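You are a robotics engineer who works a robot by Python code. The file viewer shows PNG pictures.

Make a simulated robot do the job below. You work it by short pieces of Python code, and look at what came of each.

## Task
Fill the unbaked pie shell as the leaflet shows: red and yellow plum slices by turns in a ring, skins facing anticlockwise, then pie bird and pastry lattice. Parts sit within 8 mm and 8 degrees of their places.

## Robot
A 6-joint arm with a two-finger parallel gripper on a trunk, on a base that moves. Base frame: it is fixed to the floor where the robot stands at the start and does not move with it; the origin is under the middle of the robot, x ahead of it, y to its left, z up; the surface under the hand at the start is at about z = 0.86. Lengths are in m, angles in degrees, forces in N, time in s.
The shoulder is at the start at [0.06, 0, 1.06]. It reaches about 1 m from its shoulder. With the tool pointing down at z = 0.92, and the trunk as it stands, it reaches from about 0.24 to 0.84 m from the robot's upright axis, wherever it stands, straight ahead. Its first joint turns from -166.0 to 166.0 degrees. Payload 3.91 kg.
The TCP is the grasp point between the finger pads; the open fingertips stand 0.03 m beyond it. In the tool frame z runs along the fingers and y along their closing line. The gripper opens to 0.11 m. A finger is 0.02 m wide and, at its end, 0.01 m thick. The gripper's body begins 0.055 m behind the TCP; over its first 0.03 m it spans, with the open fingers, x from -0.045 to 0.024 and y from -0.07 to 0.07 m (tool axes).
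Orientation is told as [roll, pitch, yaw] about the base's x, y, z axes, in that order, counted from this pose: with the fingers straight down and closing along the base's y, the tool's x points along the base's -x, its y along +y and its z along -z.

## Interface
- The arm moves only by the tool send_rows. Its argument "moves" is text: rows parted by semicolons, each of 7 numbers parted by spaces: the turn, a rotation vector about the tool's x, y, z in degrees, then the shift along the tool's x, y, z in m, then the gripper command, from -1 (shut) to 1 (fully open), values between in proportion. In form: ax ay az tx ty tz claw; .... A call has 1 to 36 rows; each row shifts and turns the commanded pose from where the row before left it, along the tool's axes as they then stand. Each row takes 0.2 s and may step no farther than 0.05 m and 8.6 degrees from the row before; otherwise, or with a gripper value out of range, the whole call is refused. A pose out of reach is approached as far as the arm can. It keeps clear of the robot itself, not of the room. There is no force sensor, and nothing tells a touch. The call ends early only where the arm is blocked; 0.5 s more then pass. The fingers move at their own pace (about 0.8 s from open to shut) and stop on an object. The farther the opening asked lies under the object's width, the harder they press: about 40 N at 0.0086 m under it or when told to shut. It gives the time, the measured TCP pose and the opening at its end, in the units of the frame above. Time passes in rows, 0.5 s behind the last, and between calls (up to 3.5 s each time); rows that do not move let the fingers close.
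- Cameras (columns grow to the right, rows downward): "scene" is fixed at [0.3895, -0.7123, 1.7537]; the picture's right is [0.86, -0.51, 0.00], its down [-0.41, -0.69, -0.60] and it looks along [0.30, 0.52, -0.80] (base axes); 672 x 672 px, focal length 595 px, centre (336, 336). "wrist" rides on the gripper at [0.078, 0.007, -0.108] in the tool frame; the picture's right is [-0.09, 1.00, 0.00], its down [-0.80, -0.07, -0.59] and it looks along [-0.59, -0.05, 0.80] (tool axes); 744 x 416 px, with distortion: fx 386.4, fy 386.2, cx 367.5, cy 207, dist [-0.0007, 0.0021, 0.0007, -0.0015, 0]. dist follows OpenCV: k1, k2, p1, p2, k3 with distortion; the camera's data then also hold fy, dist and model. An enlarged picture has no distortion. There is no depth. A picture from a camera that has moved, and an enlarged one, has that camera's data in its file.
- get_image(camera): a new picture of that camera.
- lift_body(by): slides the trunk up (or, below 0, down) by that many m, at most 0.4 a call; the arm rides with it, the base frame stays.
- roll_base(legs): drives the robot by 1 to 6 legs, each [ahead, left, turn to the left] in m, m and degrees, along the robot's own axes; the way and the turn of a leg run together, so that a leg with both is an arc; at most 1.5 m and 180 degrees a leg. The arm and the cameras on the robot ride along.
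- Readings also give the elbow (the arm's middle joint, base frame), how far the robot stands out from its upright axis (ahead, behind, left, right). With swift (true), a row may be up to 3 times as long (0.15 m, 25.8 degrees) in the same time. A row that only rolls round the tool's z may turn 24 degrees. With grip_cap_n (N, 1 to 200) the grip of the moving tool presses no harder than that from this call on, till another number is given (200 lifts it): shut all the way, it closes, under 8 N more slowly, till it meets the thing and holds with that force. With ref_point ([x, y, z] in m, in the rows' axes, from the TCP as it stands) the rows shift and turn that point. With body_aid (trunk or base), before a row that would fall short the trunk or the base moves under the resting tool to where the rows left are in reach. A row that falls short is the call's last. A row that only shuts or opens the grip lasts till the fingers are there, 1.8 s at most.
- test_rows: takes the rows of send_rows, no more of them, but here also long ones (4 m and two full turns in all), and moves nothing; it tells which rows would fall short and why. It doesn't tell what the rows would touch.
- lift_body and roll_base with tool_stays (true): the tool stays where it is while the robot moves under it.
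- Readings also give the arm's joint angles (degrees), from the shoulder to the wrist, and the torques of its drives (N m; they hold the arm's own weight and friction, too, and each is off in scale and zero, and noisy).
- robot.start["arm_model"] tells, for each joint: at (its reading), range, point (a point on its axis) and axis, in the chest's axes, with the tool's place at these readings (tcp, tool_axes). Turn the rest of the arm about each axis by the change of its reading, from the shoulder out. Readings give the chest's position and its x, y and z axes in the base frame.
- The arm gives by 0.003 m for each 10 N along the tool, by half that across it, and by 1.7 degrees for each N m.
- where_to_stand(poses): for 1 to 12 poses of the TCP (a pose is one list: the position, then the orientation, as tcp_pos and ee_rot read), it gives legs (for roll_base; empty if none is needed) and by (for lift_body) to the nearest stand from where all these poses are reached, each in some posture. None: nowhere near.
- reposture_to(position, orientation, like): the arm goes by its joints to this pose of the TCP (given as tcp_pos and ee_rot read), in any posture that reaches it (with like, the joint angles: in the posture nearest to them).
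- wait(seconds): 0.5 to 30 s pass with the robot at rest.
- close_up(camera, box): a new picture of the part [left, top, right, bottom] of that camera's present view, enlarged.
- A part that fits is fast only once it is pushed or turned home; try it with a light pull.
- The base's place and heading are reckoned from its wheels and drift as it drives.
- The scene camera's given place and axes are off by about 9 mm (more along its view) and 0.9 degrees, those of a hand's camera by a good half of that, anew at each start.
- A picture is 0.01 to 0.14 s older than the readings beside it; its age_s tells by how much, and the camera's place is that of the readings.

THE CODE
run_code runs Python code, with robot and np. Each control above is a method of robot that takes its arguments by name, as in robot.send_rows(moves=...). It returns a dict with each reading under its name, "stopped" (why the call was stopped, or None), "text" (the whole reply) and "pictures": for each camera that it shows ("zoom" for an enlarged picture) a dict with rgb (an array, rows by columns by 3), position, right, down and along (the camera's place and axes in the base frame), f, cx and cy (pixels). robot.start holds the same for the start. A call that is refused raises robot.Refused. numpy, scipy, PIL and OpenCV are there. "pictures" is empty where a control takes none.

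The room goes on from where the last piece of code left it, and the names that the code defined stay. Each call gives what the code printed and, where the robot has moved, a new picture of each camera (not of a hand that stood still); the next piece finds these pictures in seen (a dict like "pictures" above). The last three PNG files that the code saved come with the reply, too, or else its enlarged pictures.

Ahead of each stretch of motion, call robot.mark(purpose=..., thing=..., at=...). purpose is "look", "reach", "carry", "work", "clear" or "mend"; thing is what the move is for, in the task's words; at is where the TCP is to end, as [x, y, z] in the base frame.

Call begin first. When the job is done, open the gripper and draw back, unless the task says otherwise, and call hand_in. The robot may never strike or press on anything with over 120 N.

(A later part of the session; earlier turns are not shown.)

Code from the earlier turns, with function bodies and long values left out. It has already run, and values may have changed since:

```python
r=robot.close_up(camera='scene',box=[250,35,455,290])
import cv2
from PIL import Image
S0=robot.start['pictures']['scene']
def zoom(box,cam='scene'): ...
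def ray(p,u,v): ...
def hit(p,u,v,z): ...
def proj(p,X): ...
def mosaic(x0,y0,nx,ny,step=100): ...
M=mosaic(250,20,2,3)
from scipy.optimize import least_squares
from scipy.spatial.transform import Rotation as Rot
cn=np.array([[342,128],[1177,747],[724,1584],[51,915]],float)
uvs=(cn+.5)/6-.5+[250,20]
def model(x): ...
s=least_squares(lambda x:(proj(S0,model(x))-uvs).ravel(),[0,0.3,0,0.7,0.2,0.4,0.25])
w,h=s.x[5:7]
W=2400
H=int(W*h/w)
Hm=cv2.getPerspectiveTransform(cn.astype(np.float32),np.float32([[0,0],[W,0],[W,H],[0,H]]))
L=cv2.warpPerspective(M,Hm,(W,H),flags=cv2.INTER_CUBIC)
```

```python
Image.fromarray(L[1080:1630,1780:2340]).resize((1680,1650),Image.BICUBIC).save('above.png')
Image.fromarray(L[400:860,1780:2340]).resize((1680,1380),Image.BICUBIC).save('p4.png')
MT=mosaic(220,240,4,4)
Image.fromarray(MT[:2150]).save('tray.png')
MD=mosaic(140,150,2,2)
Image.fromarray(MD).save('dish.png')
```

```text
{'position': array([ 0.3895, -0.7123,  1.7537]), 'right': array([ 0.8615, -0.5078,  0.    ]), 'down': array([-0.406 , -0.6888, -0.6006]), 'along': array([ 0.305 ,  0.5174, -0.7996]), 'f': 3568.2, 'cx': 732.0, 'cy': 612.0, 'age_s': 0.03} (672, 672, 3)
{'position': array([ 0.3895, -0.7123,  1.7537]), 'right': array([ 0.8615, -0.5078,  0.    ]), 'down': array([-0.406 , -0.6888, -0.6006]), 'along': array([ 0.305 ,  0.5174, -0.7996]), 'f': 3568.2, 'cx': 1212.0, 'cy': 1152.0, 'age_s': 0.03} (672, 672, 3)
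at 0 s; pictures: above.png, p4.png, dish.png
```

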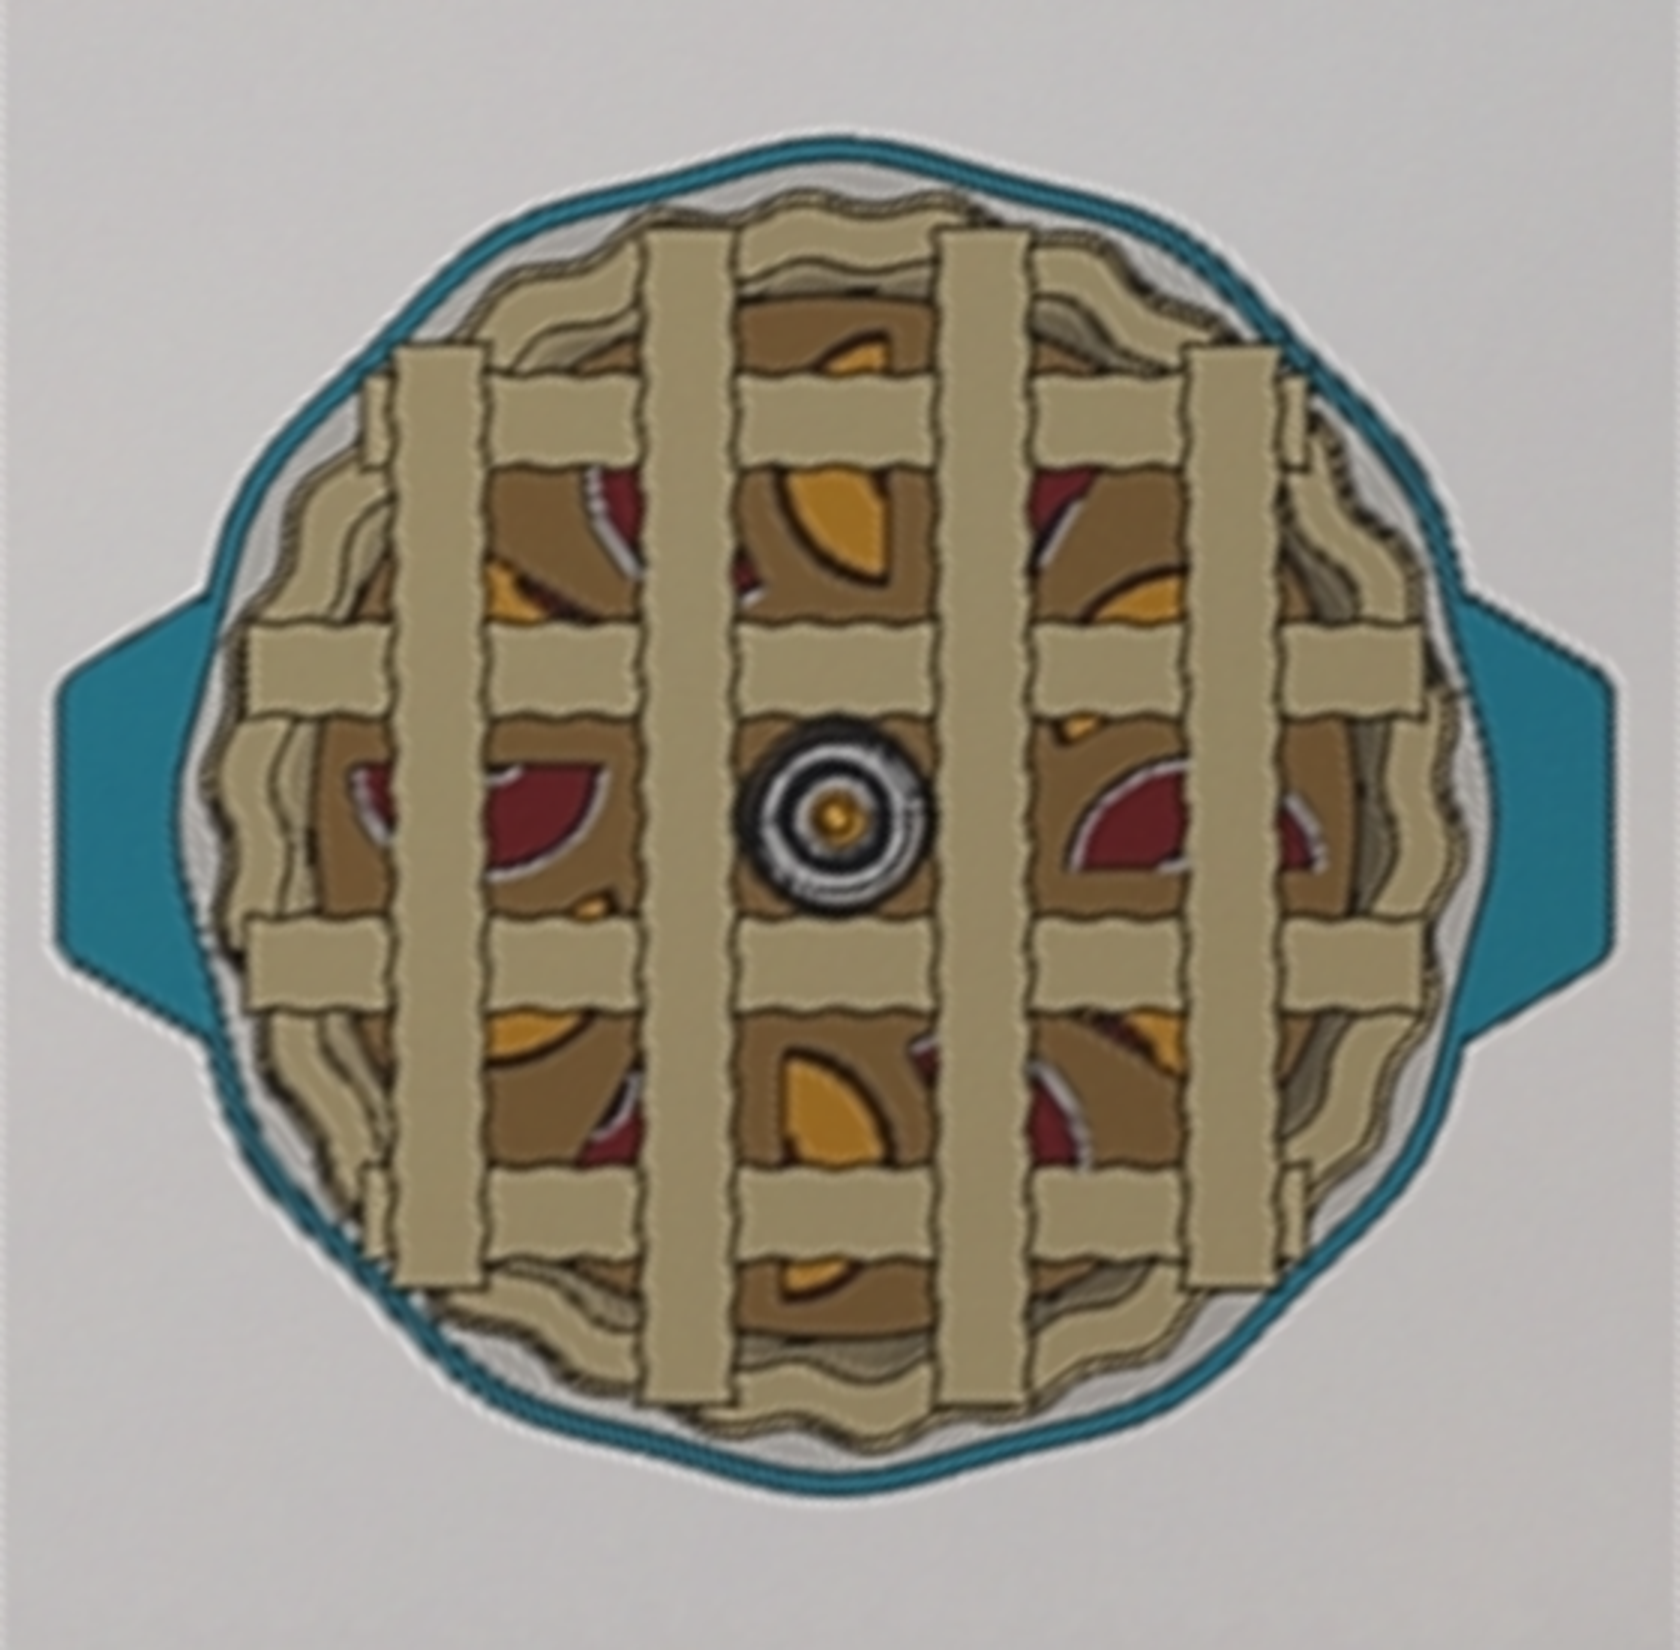

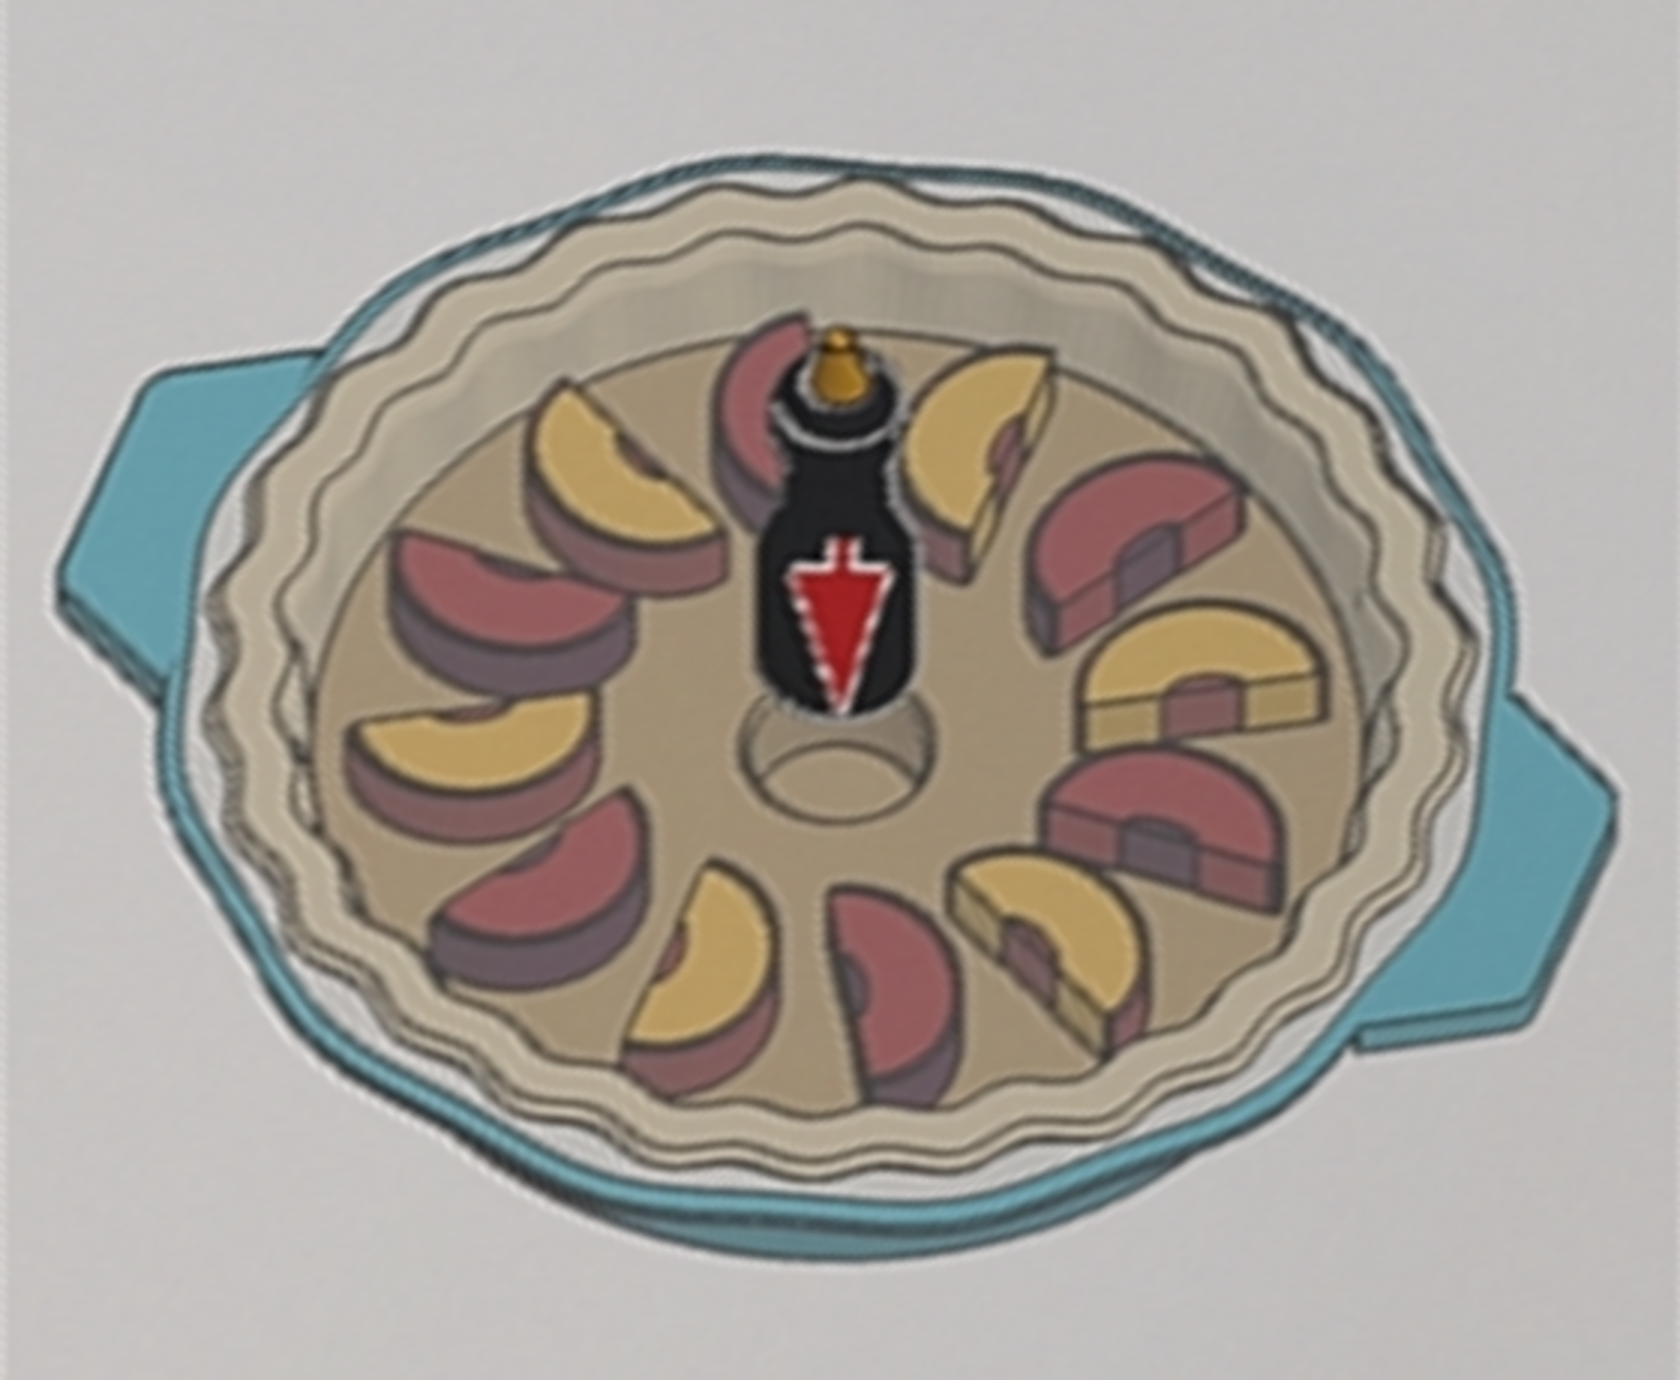

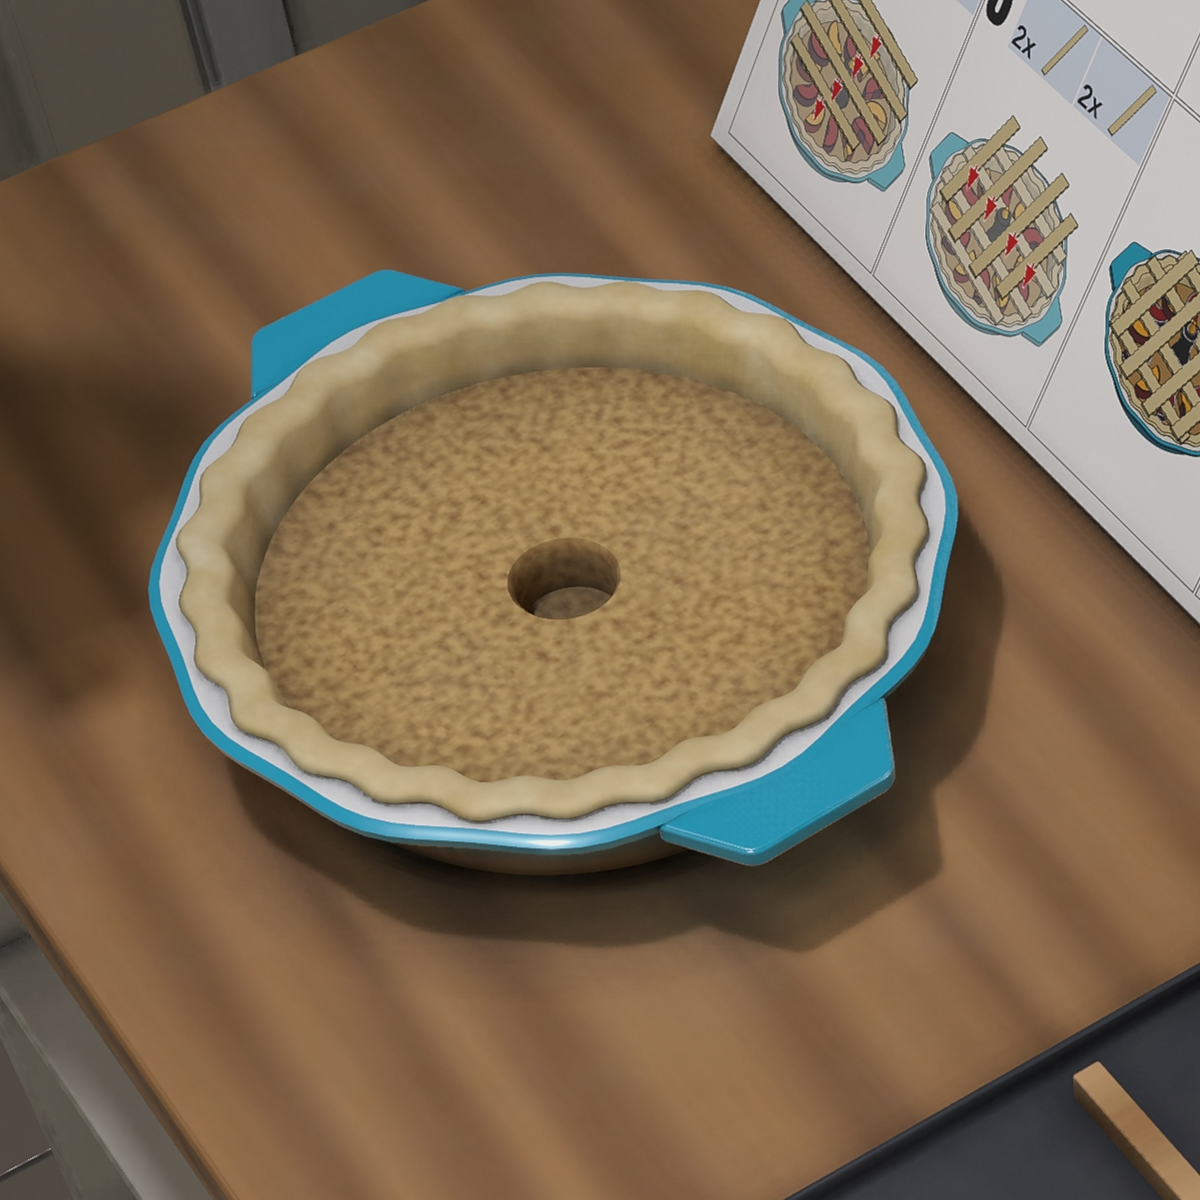

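View /workdir/runs/start0/above.png

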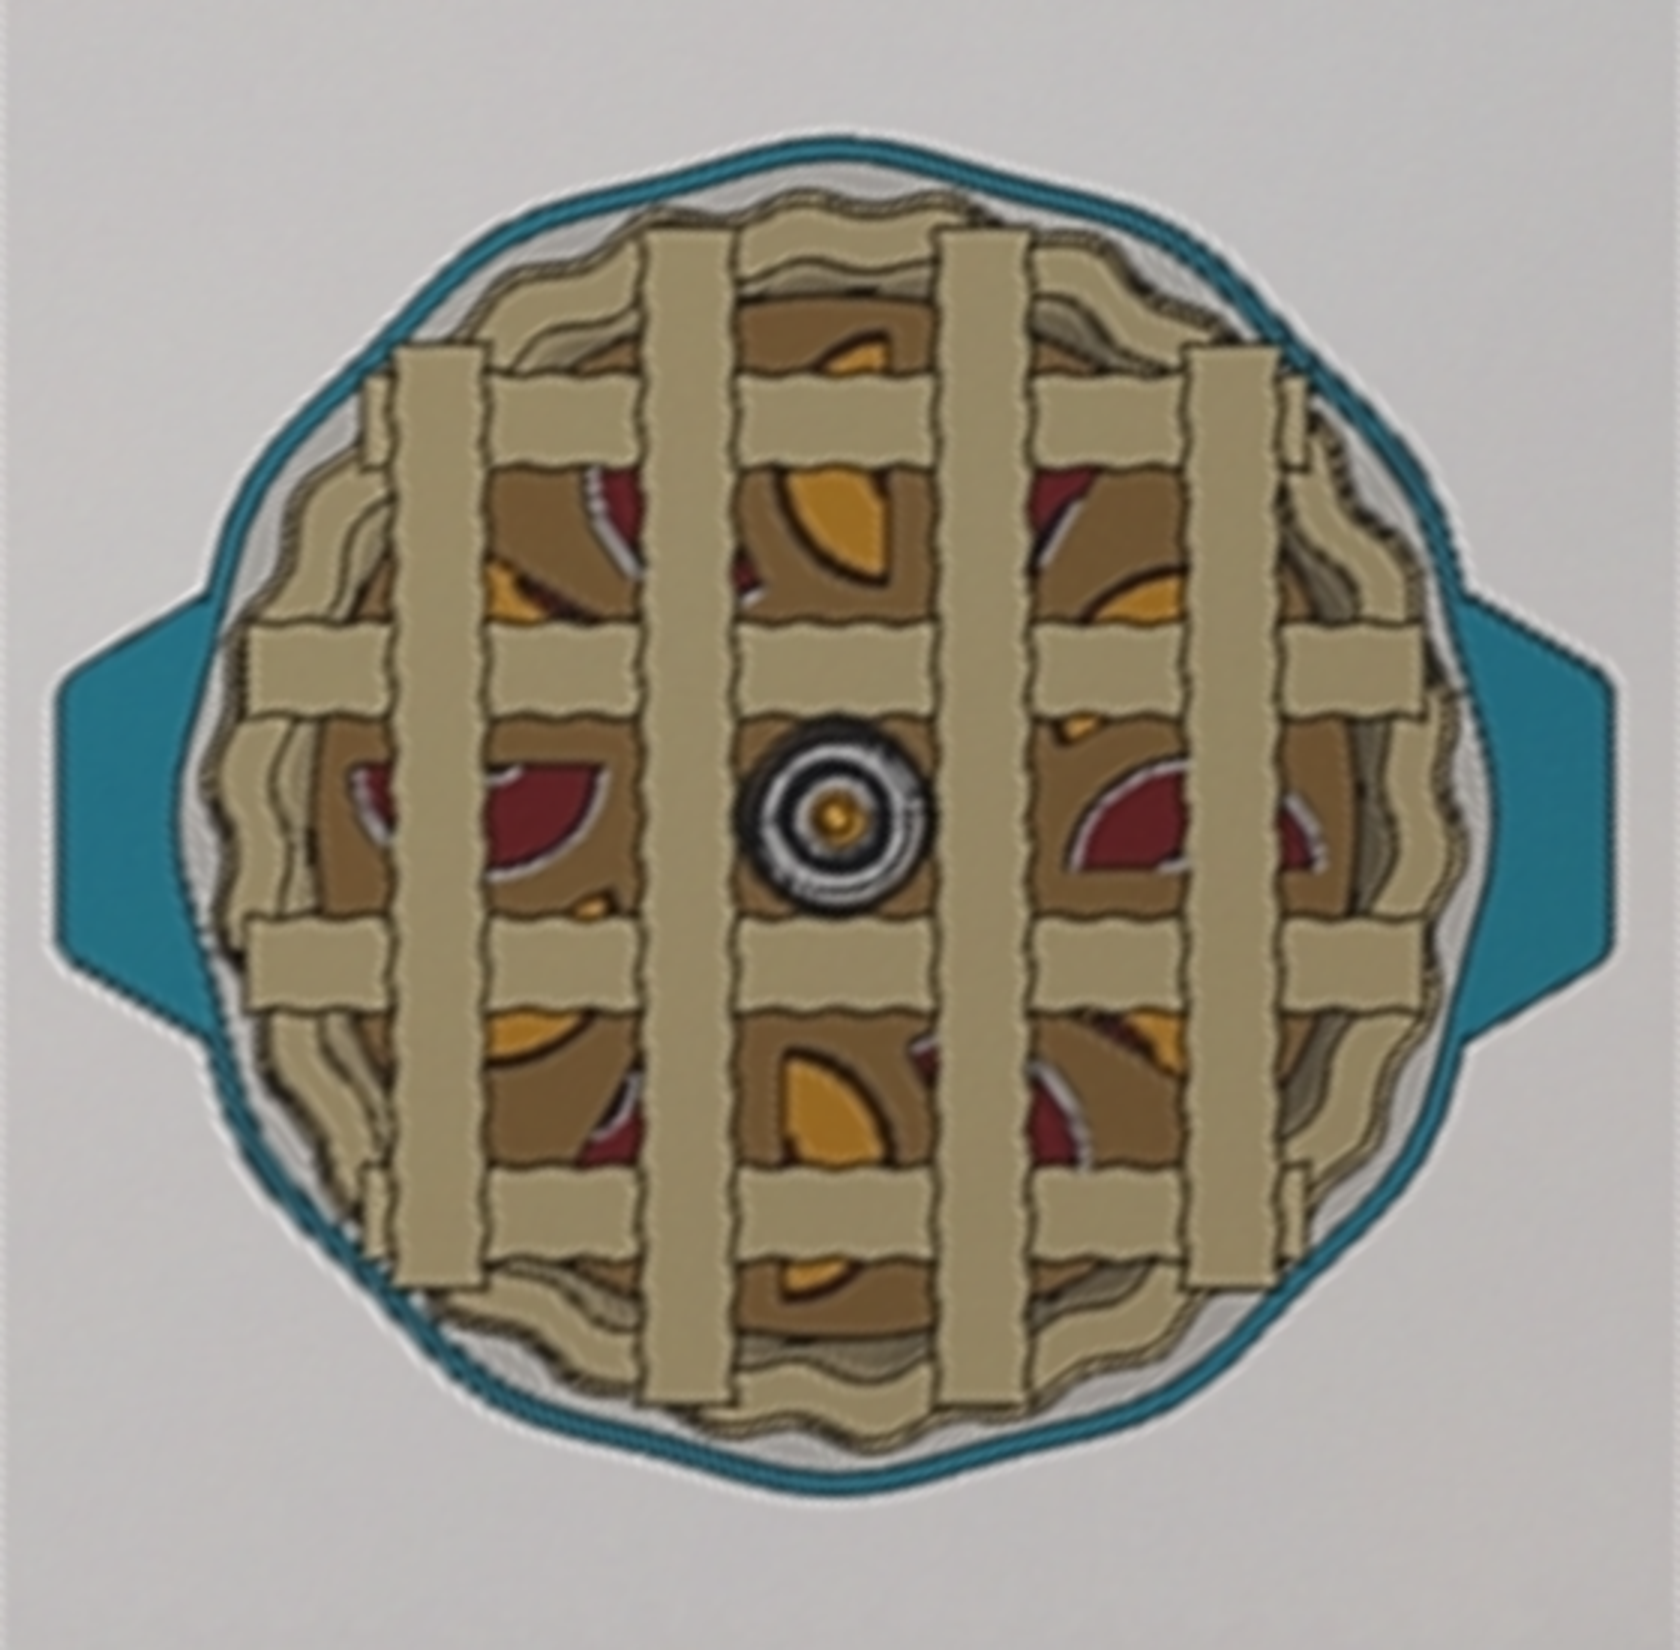

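View /workdir/runs/start0/tray.png

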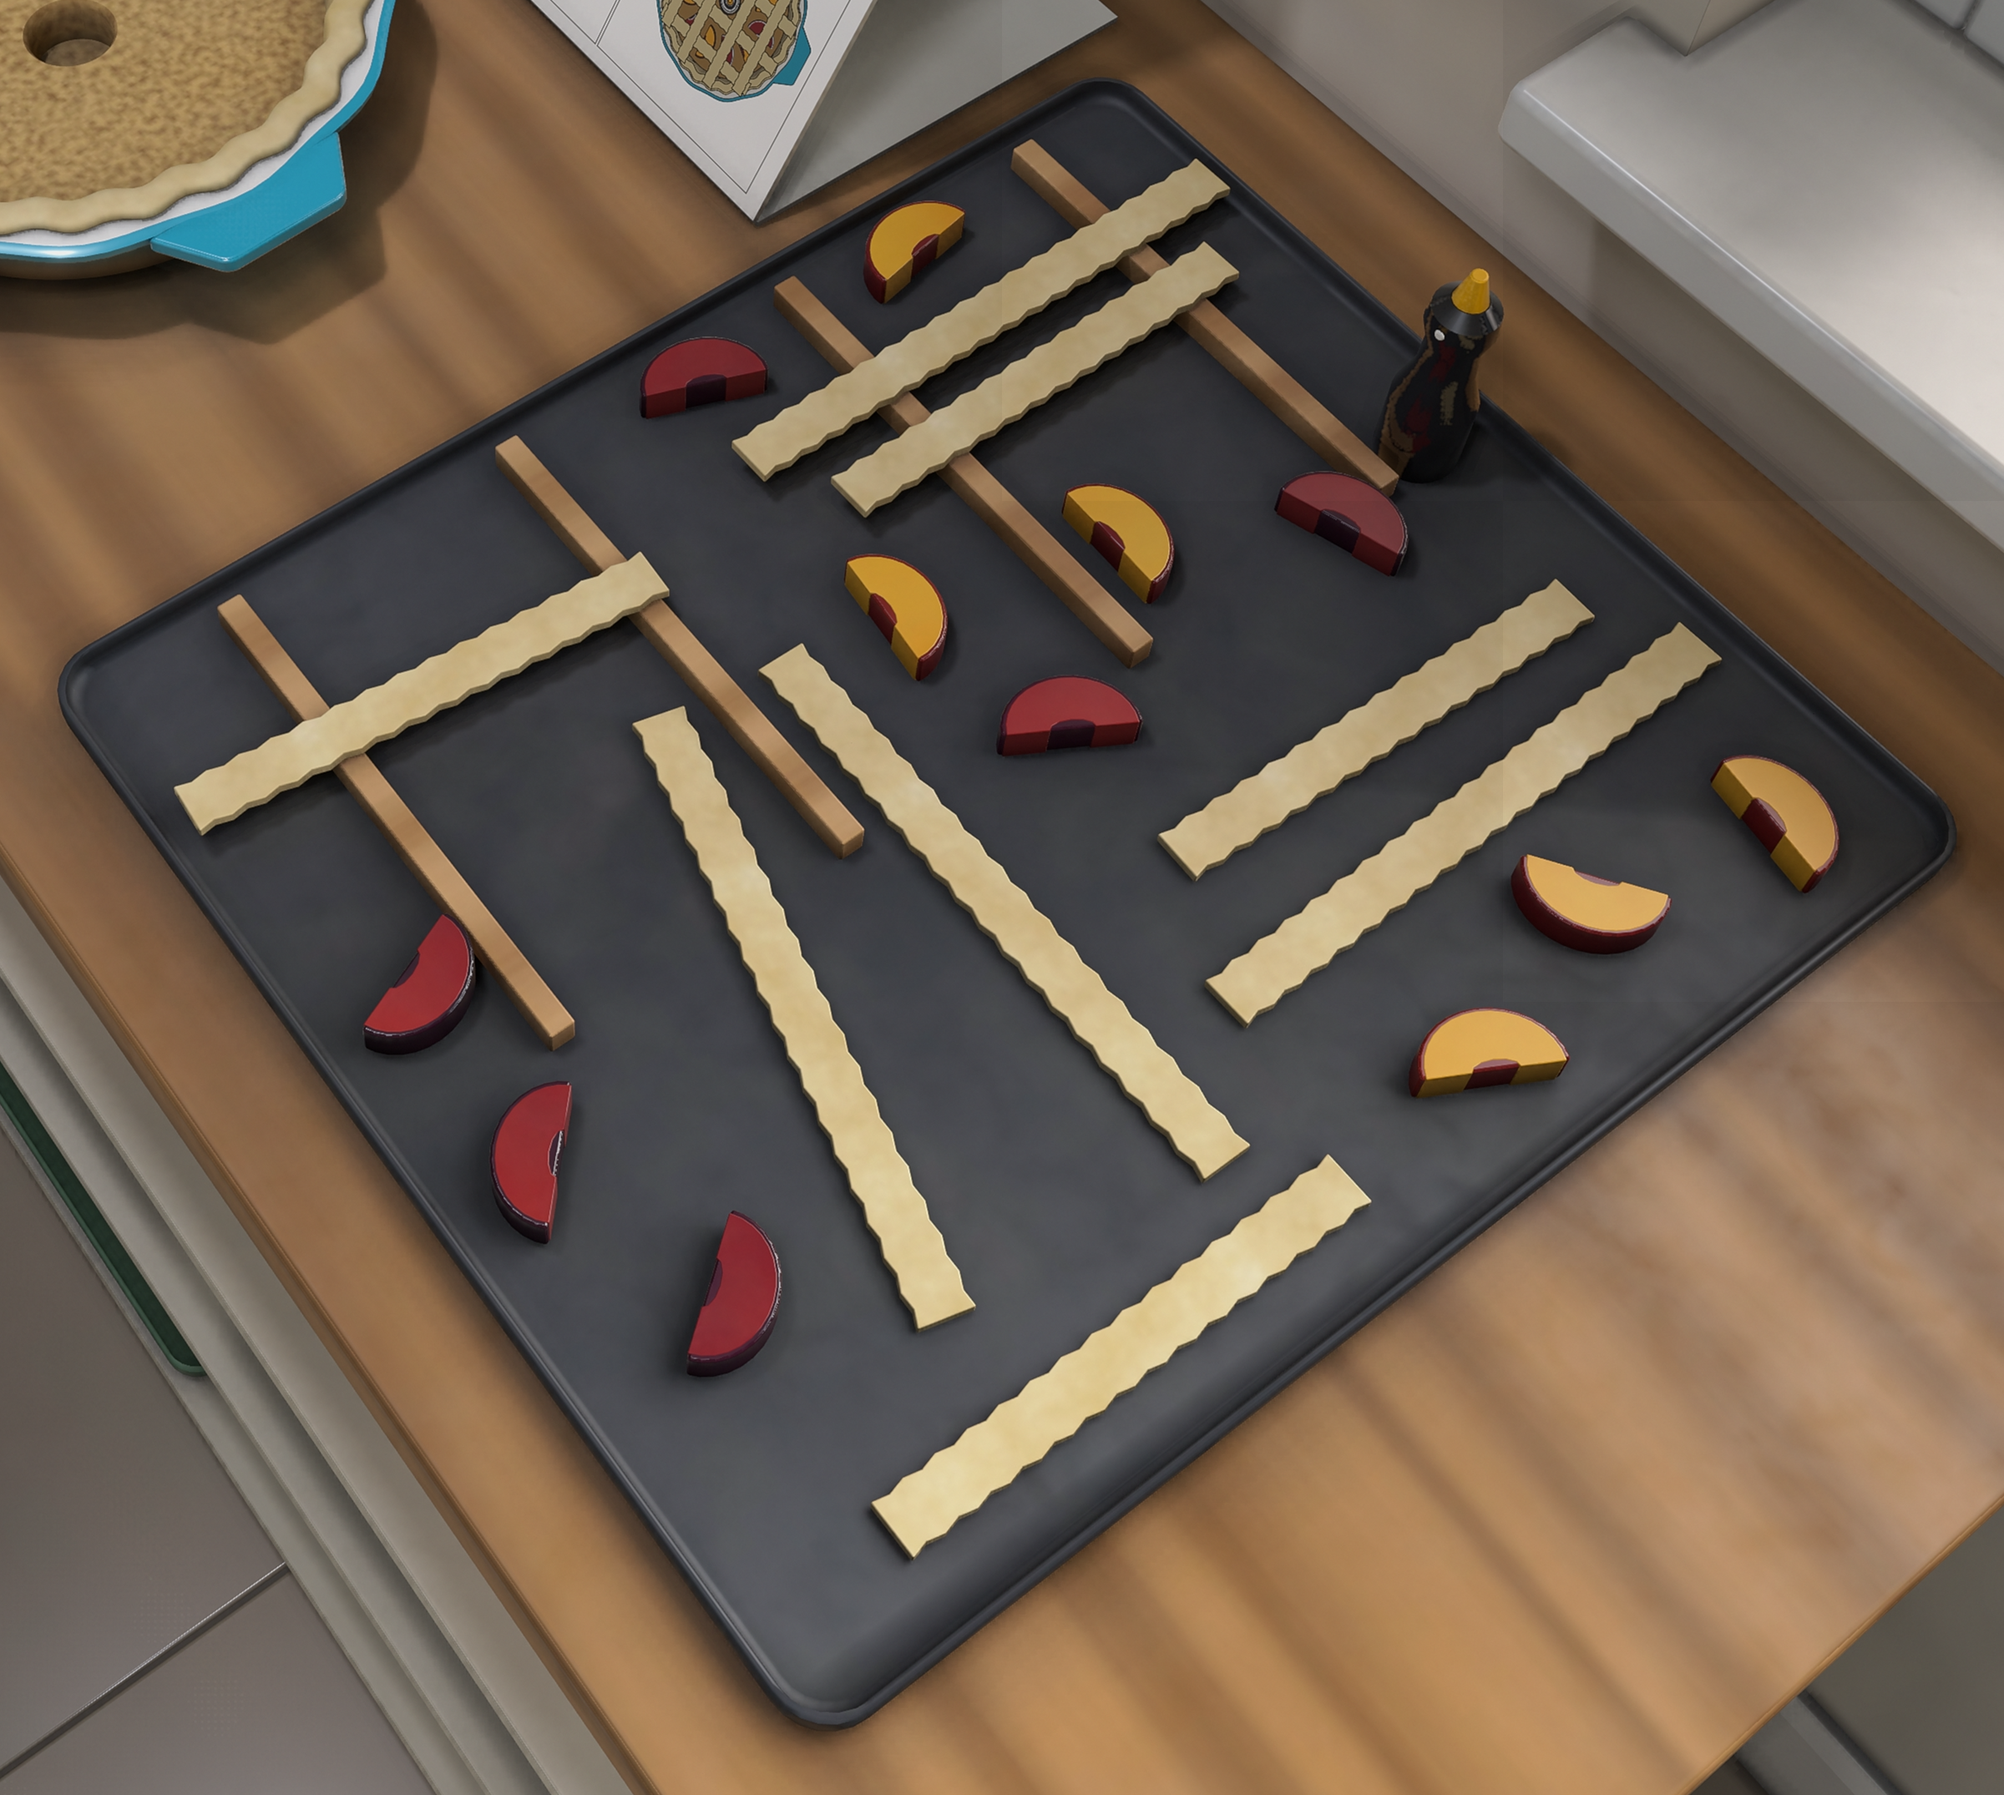

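```python
def mcam(x0,y0,cam=S0,K=6):
    c=dict(cam); c['f']=cam['f']*K; c['cx']=(cam['cx']-x0+.5)*K-.5; c['cy']=(cam['cy']-y0+.5)*K-.5
    return c
CT=mcam(220,240); CT['rgb']=MT
CD=mcam(140,150); CD['rgb']=MD
def ortho(p,xr,yr,z,res=0.0005,grid=0.05):
    xs=np.arange(xr[1],xr[0],-res); ys=np.arange(yr[1],yr[0],-res)
    Y,X=np.meshgrid(ys,xs)
    uv=proj(p,np.stack([X,Y,np.full_like(X,z)],-1))
    im=cv2.remap(p['rgb'],uv[...,0].astype(np.float32),uv[...,1].astype(np.float32),cv2.INTER_LINEAR)
    if grid:
        for x in np.arange(np.ceil(xr[0]/grid)*grid,xr[1],grid):
            r=int(round((xr[1]-x)/res)); cv2.line(im,(0,r),(im.shape[1],r),(0,255,255),1); cv2.putText(im,f'{x:.2f}',(2,r-2),0,0.5,(0,255,255),1)
        for y in np.arange(np.ceil(yr[0]/grid)*grid,yr[1],grid):
            c=int(round((yr[1]-y)/res)); cv2.line(im,(c,0),(c,im.shape[0]),(0,255,255),1); cv2.putText(im,f'{y:.2f}',(c+2,14),0,0.5,(0,255,255),1)
    return im
Image.fromarray(ortho(CT,(0.38,1.1),(-0.62,0.05),0.87)).save('o_tray.png')
Image.fromarray(ortho(S0,(0.3,1.2),(-0.7,0.55),0.86,res=0.001,grid=0.1)).save('o_all.png')
W0=robot.start['pictures']['wrist']
z=zoom([130,80,430,280],'wrist'); WZ0=z
print({a:b for a,b in z.items() if a!='rgb'},z['rgb'].shape)
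Image.fromarray(z['rgb']).save('w0.png')
```

```text
{'position': array([0.3889, 0.2355, 1.2376]), 'right': array([ 8.730e-02,  9.962e-01, -9.000e-04]), 'down': array([ 0.8016, -0.0697,  0.5937]), 'along': array([ 0.5913, -0.0525, -0.8047]), 'f': 804.3, 'cx': 553.2, 'cy': 264.7, 'age_s': 0.052} (417, 744, 3)
at 0 s; pictures: o_tray.png, o_all.png, w0.png
```

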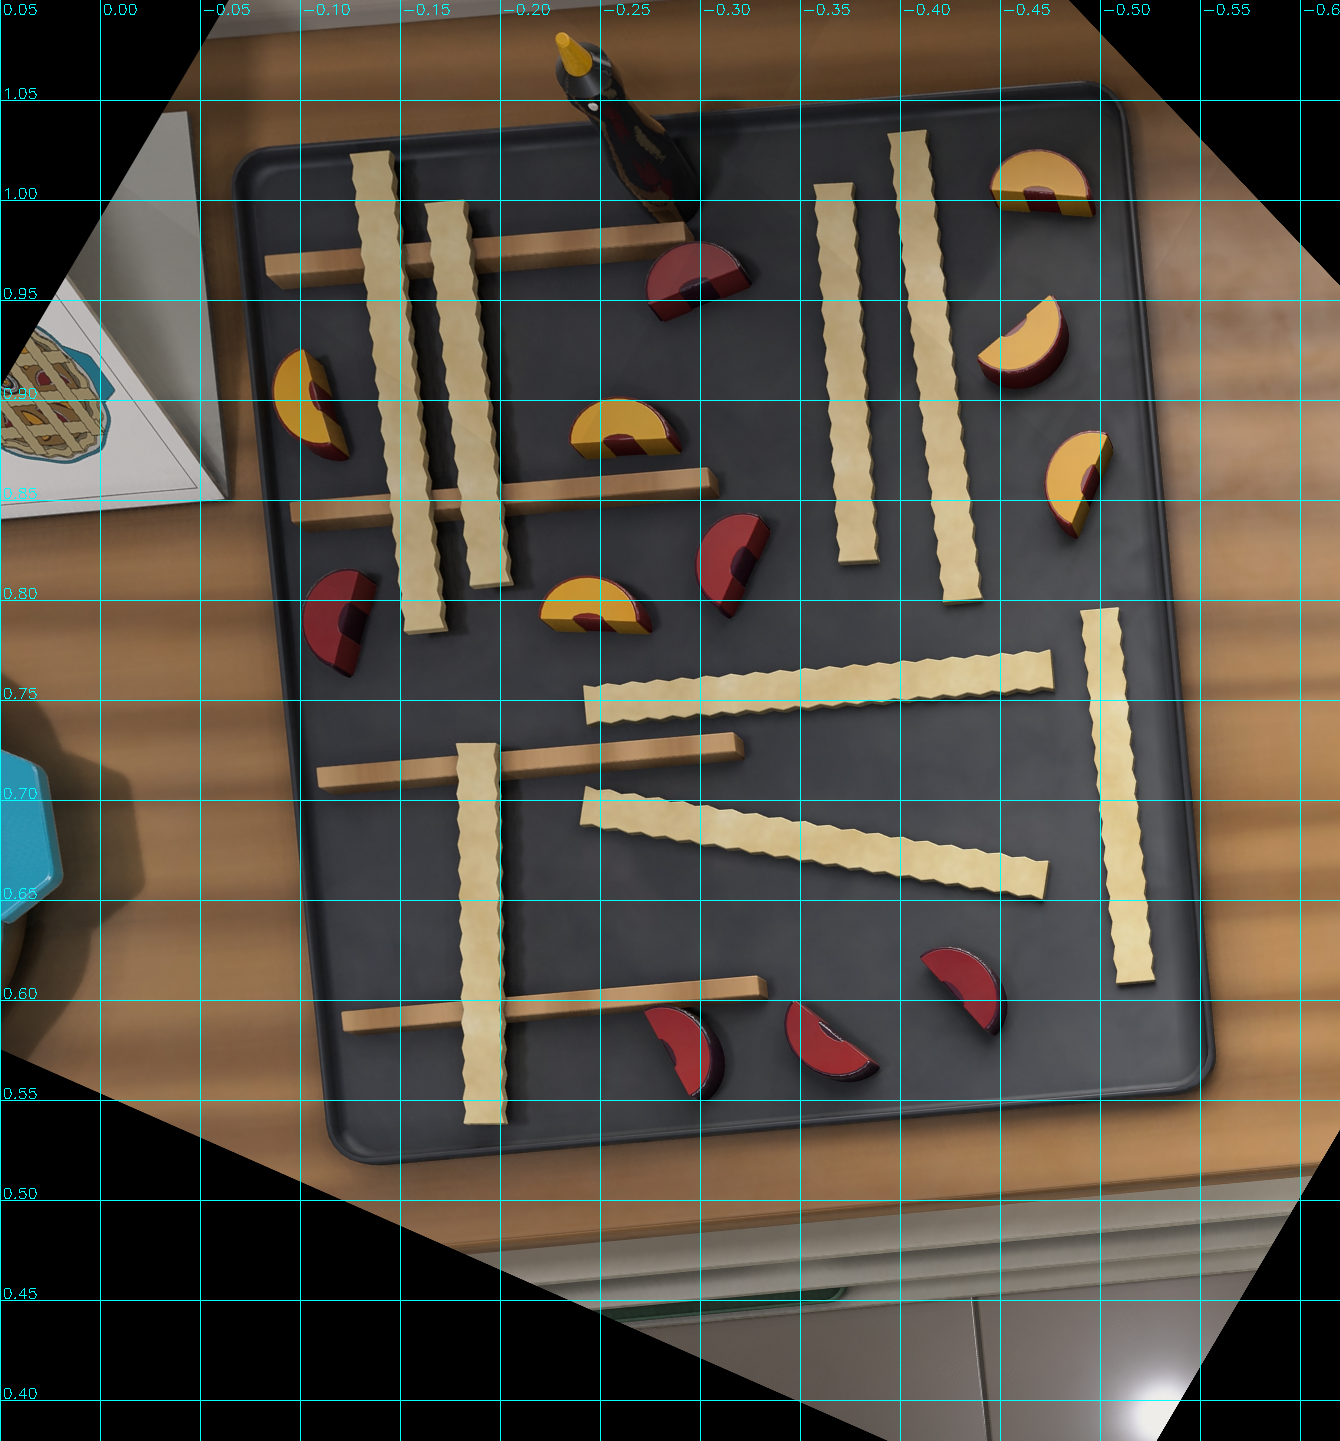

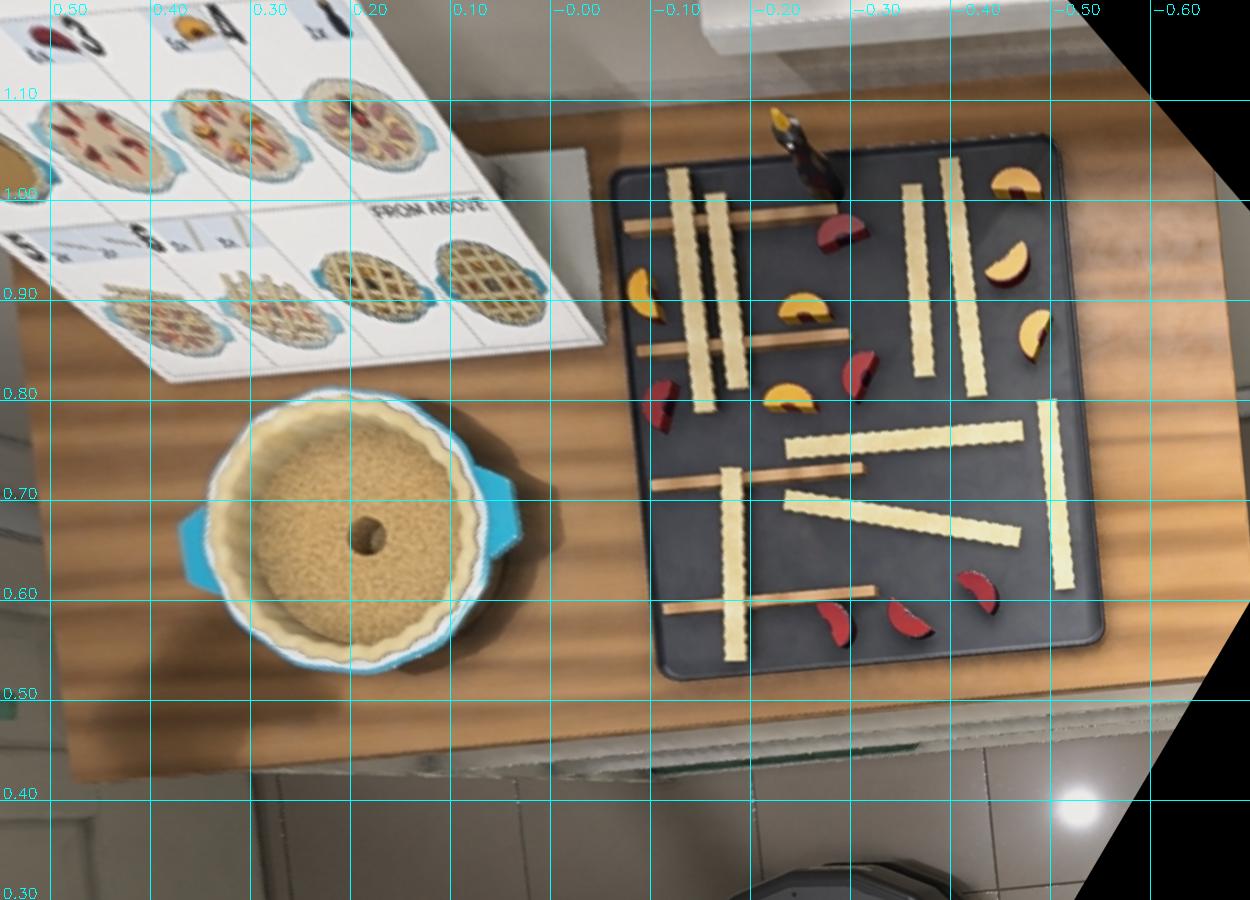

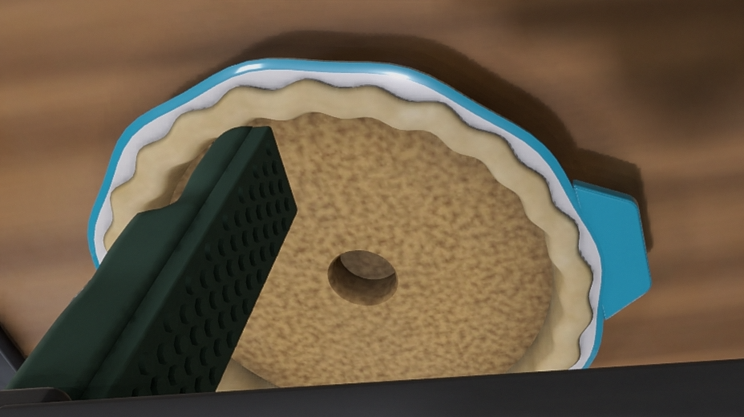

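```python
MG=mosaic(6,6,2,2)
Image.fromarray(MG[:,:800]).save('grip.png')
CG=mcam(6,6);CG['rgb']=MG
zb=zoom([465,280,545,360]); Image.fromarray(zb['rgb']).save('bird.png')
print({a:b for a,b in zb.items() if a!='rgb'})
Image.fromarray(W0['rgb']).resize((1488,832),Image.BICUBIC).save('w0full.png')
```

```text
{'position': array([ 0.3895, -0.7123,  1.7537]), 'right': array([ 0.8615, -0.5078,  0.    ]), 'down': array([-0.406 , -0.6888, -0.6006]), 'along': array([ 0.305 ,  0.5174, -0.7996]), 'f': 3568.2, 'cx': 2016.0, 'cy': 2016.0, 'age_s': 0.03} (672, 672, 3)
{'position': array([ 0.3895, -0.7123,  1.7537]), 'right': array([ 0.8615, -0.5078,  0.    ]), 'down': array([-0.406 , -0.6888, -0.6006]), 'along': array([ 0.305 ,  0.5174, -0.7996]), 'f': 4995.5, 'cx': -1083.6, 'cy': 470.4, 'age_s': 0.03}
at 0 s; pictures: grip.png, bird.png, w0full.png
```

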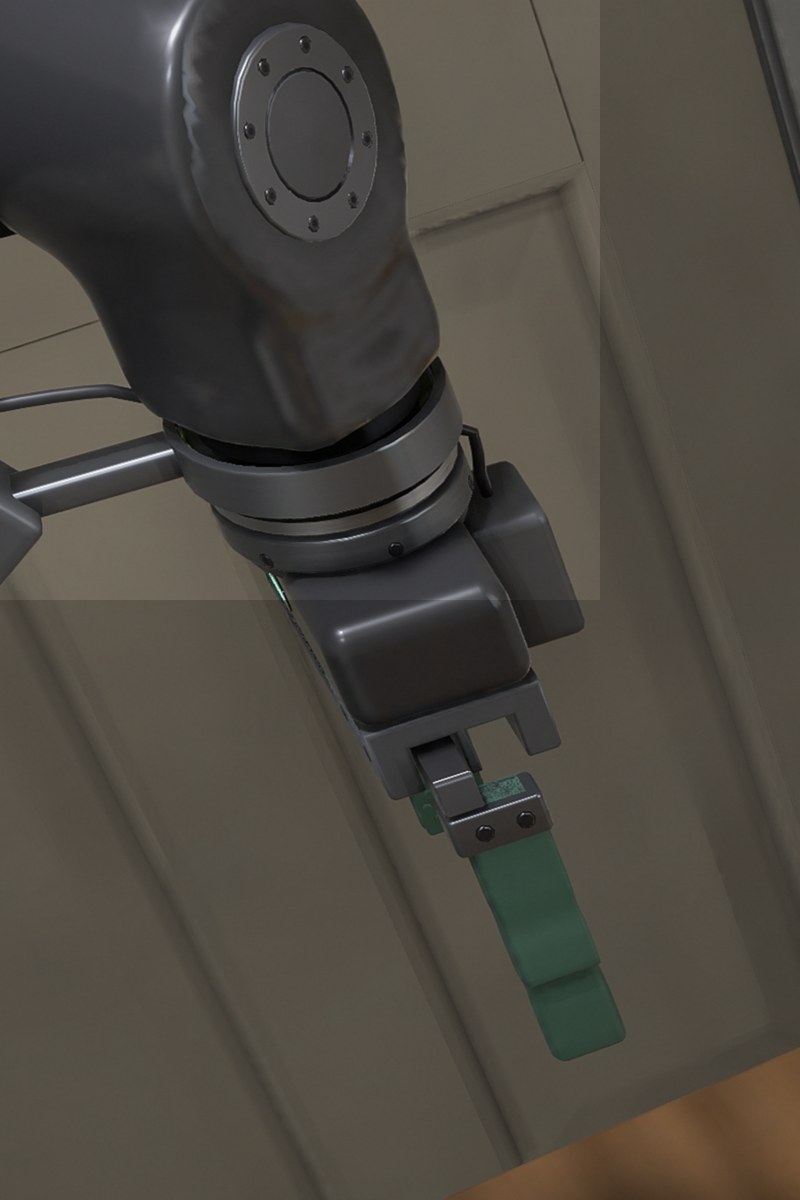

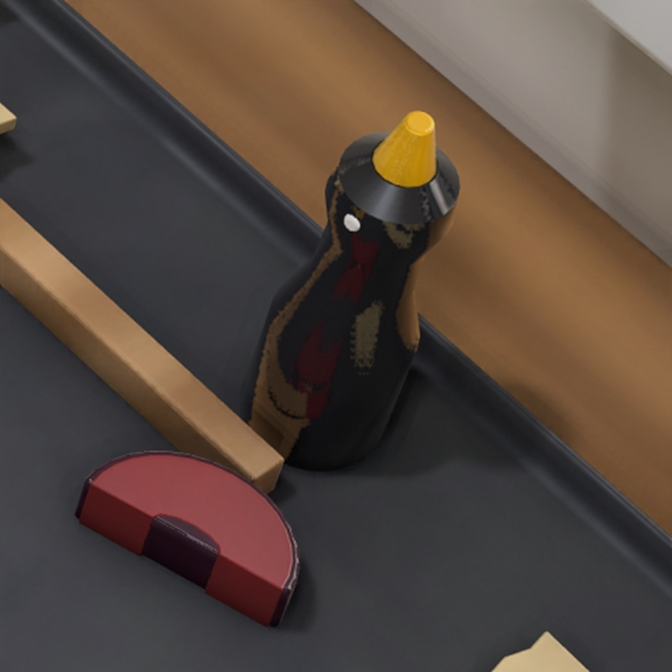

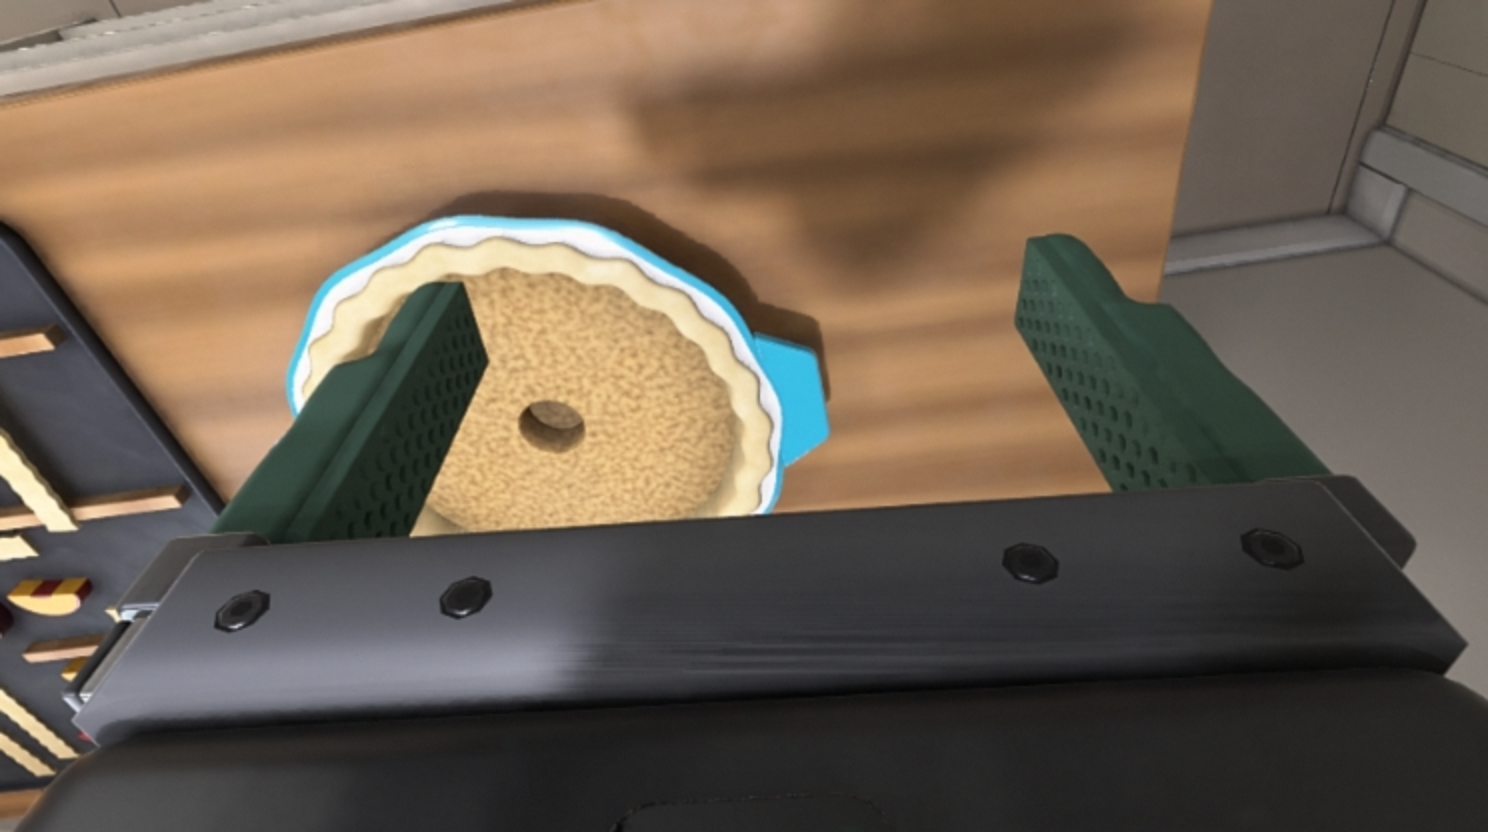

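```python
R0=np.diag([-1.,1,-1])
def Rtool(rpy): return Rot.from_euler('xyz',rpy,degrees=True).as_matrix()@R0
st=robot.start
Rt=Rtool(st['ee_rot']); pt=np.array(st['tcp_pos'])
print('cam in tool',Rt.T@(W0['position']-pt),Rt.T@W0['right'],Rt.T@W0['down'],Rt.T@W0['along'])
for P in [(0.01,-0.055,0.03),(-0.01,-0.055,0.03),(0.01,0.055,0.03),(-0.01,0.055,0.03),(0.01,0.065,0.03),(0.024,0.07,-0.055),(0.024,-0.07,-0.055)]:
    print(P,proj(W0,pt+Rt@P)*2+.5, proj(CG,pt+Rt@P))
def plane_hit(p,u,v,n,o):
    d=ray(p,u,v); return p['position']+d*((o-p['position'])@n)/(d@n)
for uv in [(195,553),(1320,482),(78,716),(1466,645)]:
    print(uv,Rt.T@(plane_hit(W0,(uv[0]-.5)/2,(uv[1]-.5)/2,Rt[:,0],pt+Rt@[0.024,0,0])-pt))
for uv in [(560,1061),(626,1036),(393,800),(560,746),(362,735),(540,678),(463,856),(552,826),(583,628),(548,508)]:
    print(uv,Rt.T@(plane_hit(CG,uv[0],uv[1],Rt[:,1],pt+Rt@[0,-0.065,0])-pt))
# triangulate hole centre
def tri(obs):
    A=np.zeros((3,3));b=np.zeros(3)
    for p,u,v in obs:
        d=ray(p,u,v);d/=np.linalg.norm(d);Pm=np.eye(3)-np.outer(d,d);A+=Pm;b+=Pm@p['position']
    X=np.linalg.solve(A,b)
    return X,[np.round(proj(p,X)-[u,v],1) for p,u,v in obs]
print(tri([(CD,564,578),(WZ0,363,277.5)]))
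print(tri([(CD,253,337),(WZ0,637,199)]))
print(tri([(CD,385,270),(WZ0,651,287)]))
```

```text
cam in tool [ 0.07708767  0.00713455 -0.1086    ] [-8.90385632e-02  9.96046116e-01  9.00000000e-04] [-0.80147713 -0.07109895 -0.5937    ] [-0.59120747 -0.05353193  0.8047    ]
(0.01, -0.055, 0.03) [456.47462717 294.03200626] [ 585.19223687 1113.86578408]
(-0.01, -0.055, 0.03) [484.58146725 377.02634531] [ 654.58653556 1090.31447217]
(0.01, 0.055, 0.03) [1015.09554914  248.61623693] [471.44204801 905.46469921]
(-0.01, 0.055, 0.03) [1003.0685767   338.00308393] [537.78541525 884.3676715 ]
(0.01, 0.065, 0.03) [1068.08206333  244.30844392] [461.70384994 887.62340098]
(0.024, 0.07, -0.055) [1467.45690467  482.41853025] [302.80229599 635.86352631]
(0.024, -0.07, -0.055) [ 27.47844202 573.7042895 ] [446.90188812 902.95651748]
(195, 553) [ 0.024      -0.05307776 -0.05354192]
(1320, 482) [ 0.024       0.05767294 -0.05369765]
(78, 716) [ 0.024      -0.05238923 -0.07192727]
(1466, 645) [ 0.024       0.05744913 -0.07212396]
(560, 1061) [ 0.01183178 -0.065       0.00403805]
(626, 1036) [-0.00691669 -0.065       0.00315009]
(393, 800) [ 0.02634831 -0.065      -0.08353507]
(560, 746) [-0.01681129 -0.065      -0.08426027]
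(362, 735) [ 0.02728904 -0.065      -0.10250707]
(540, 678) [-0.01789416 -0.065      -0.10340417]
(463, 856) [ 0.01555446 -0.065      -0.06302477]
(552, 826) [-0.00799029 -0.065      -0.06359255]
(583, 628) [-0.03194744 -0.065      -0.11280918]
(548, 508) [-0.03344064 -0.065      -0.14470888]
(array([0.63761763, 0.11898112, 0.91527326]), [array([-17.6,  25.5]), array([ 6.8, 18.6])])
(array([0.58912778, 0.25856613, 0.93571771]), [array([-15.5,  23.8]), array([ 7.2, 20.3])])
(array([0.64078268, 0.26491442, 0.9361215 ]), [array([-14.1,  28.4]), array([ 8.5, 20.7])])
at 0 s; pictures: none, as the robot has not moved
```

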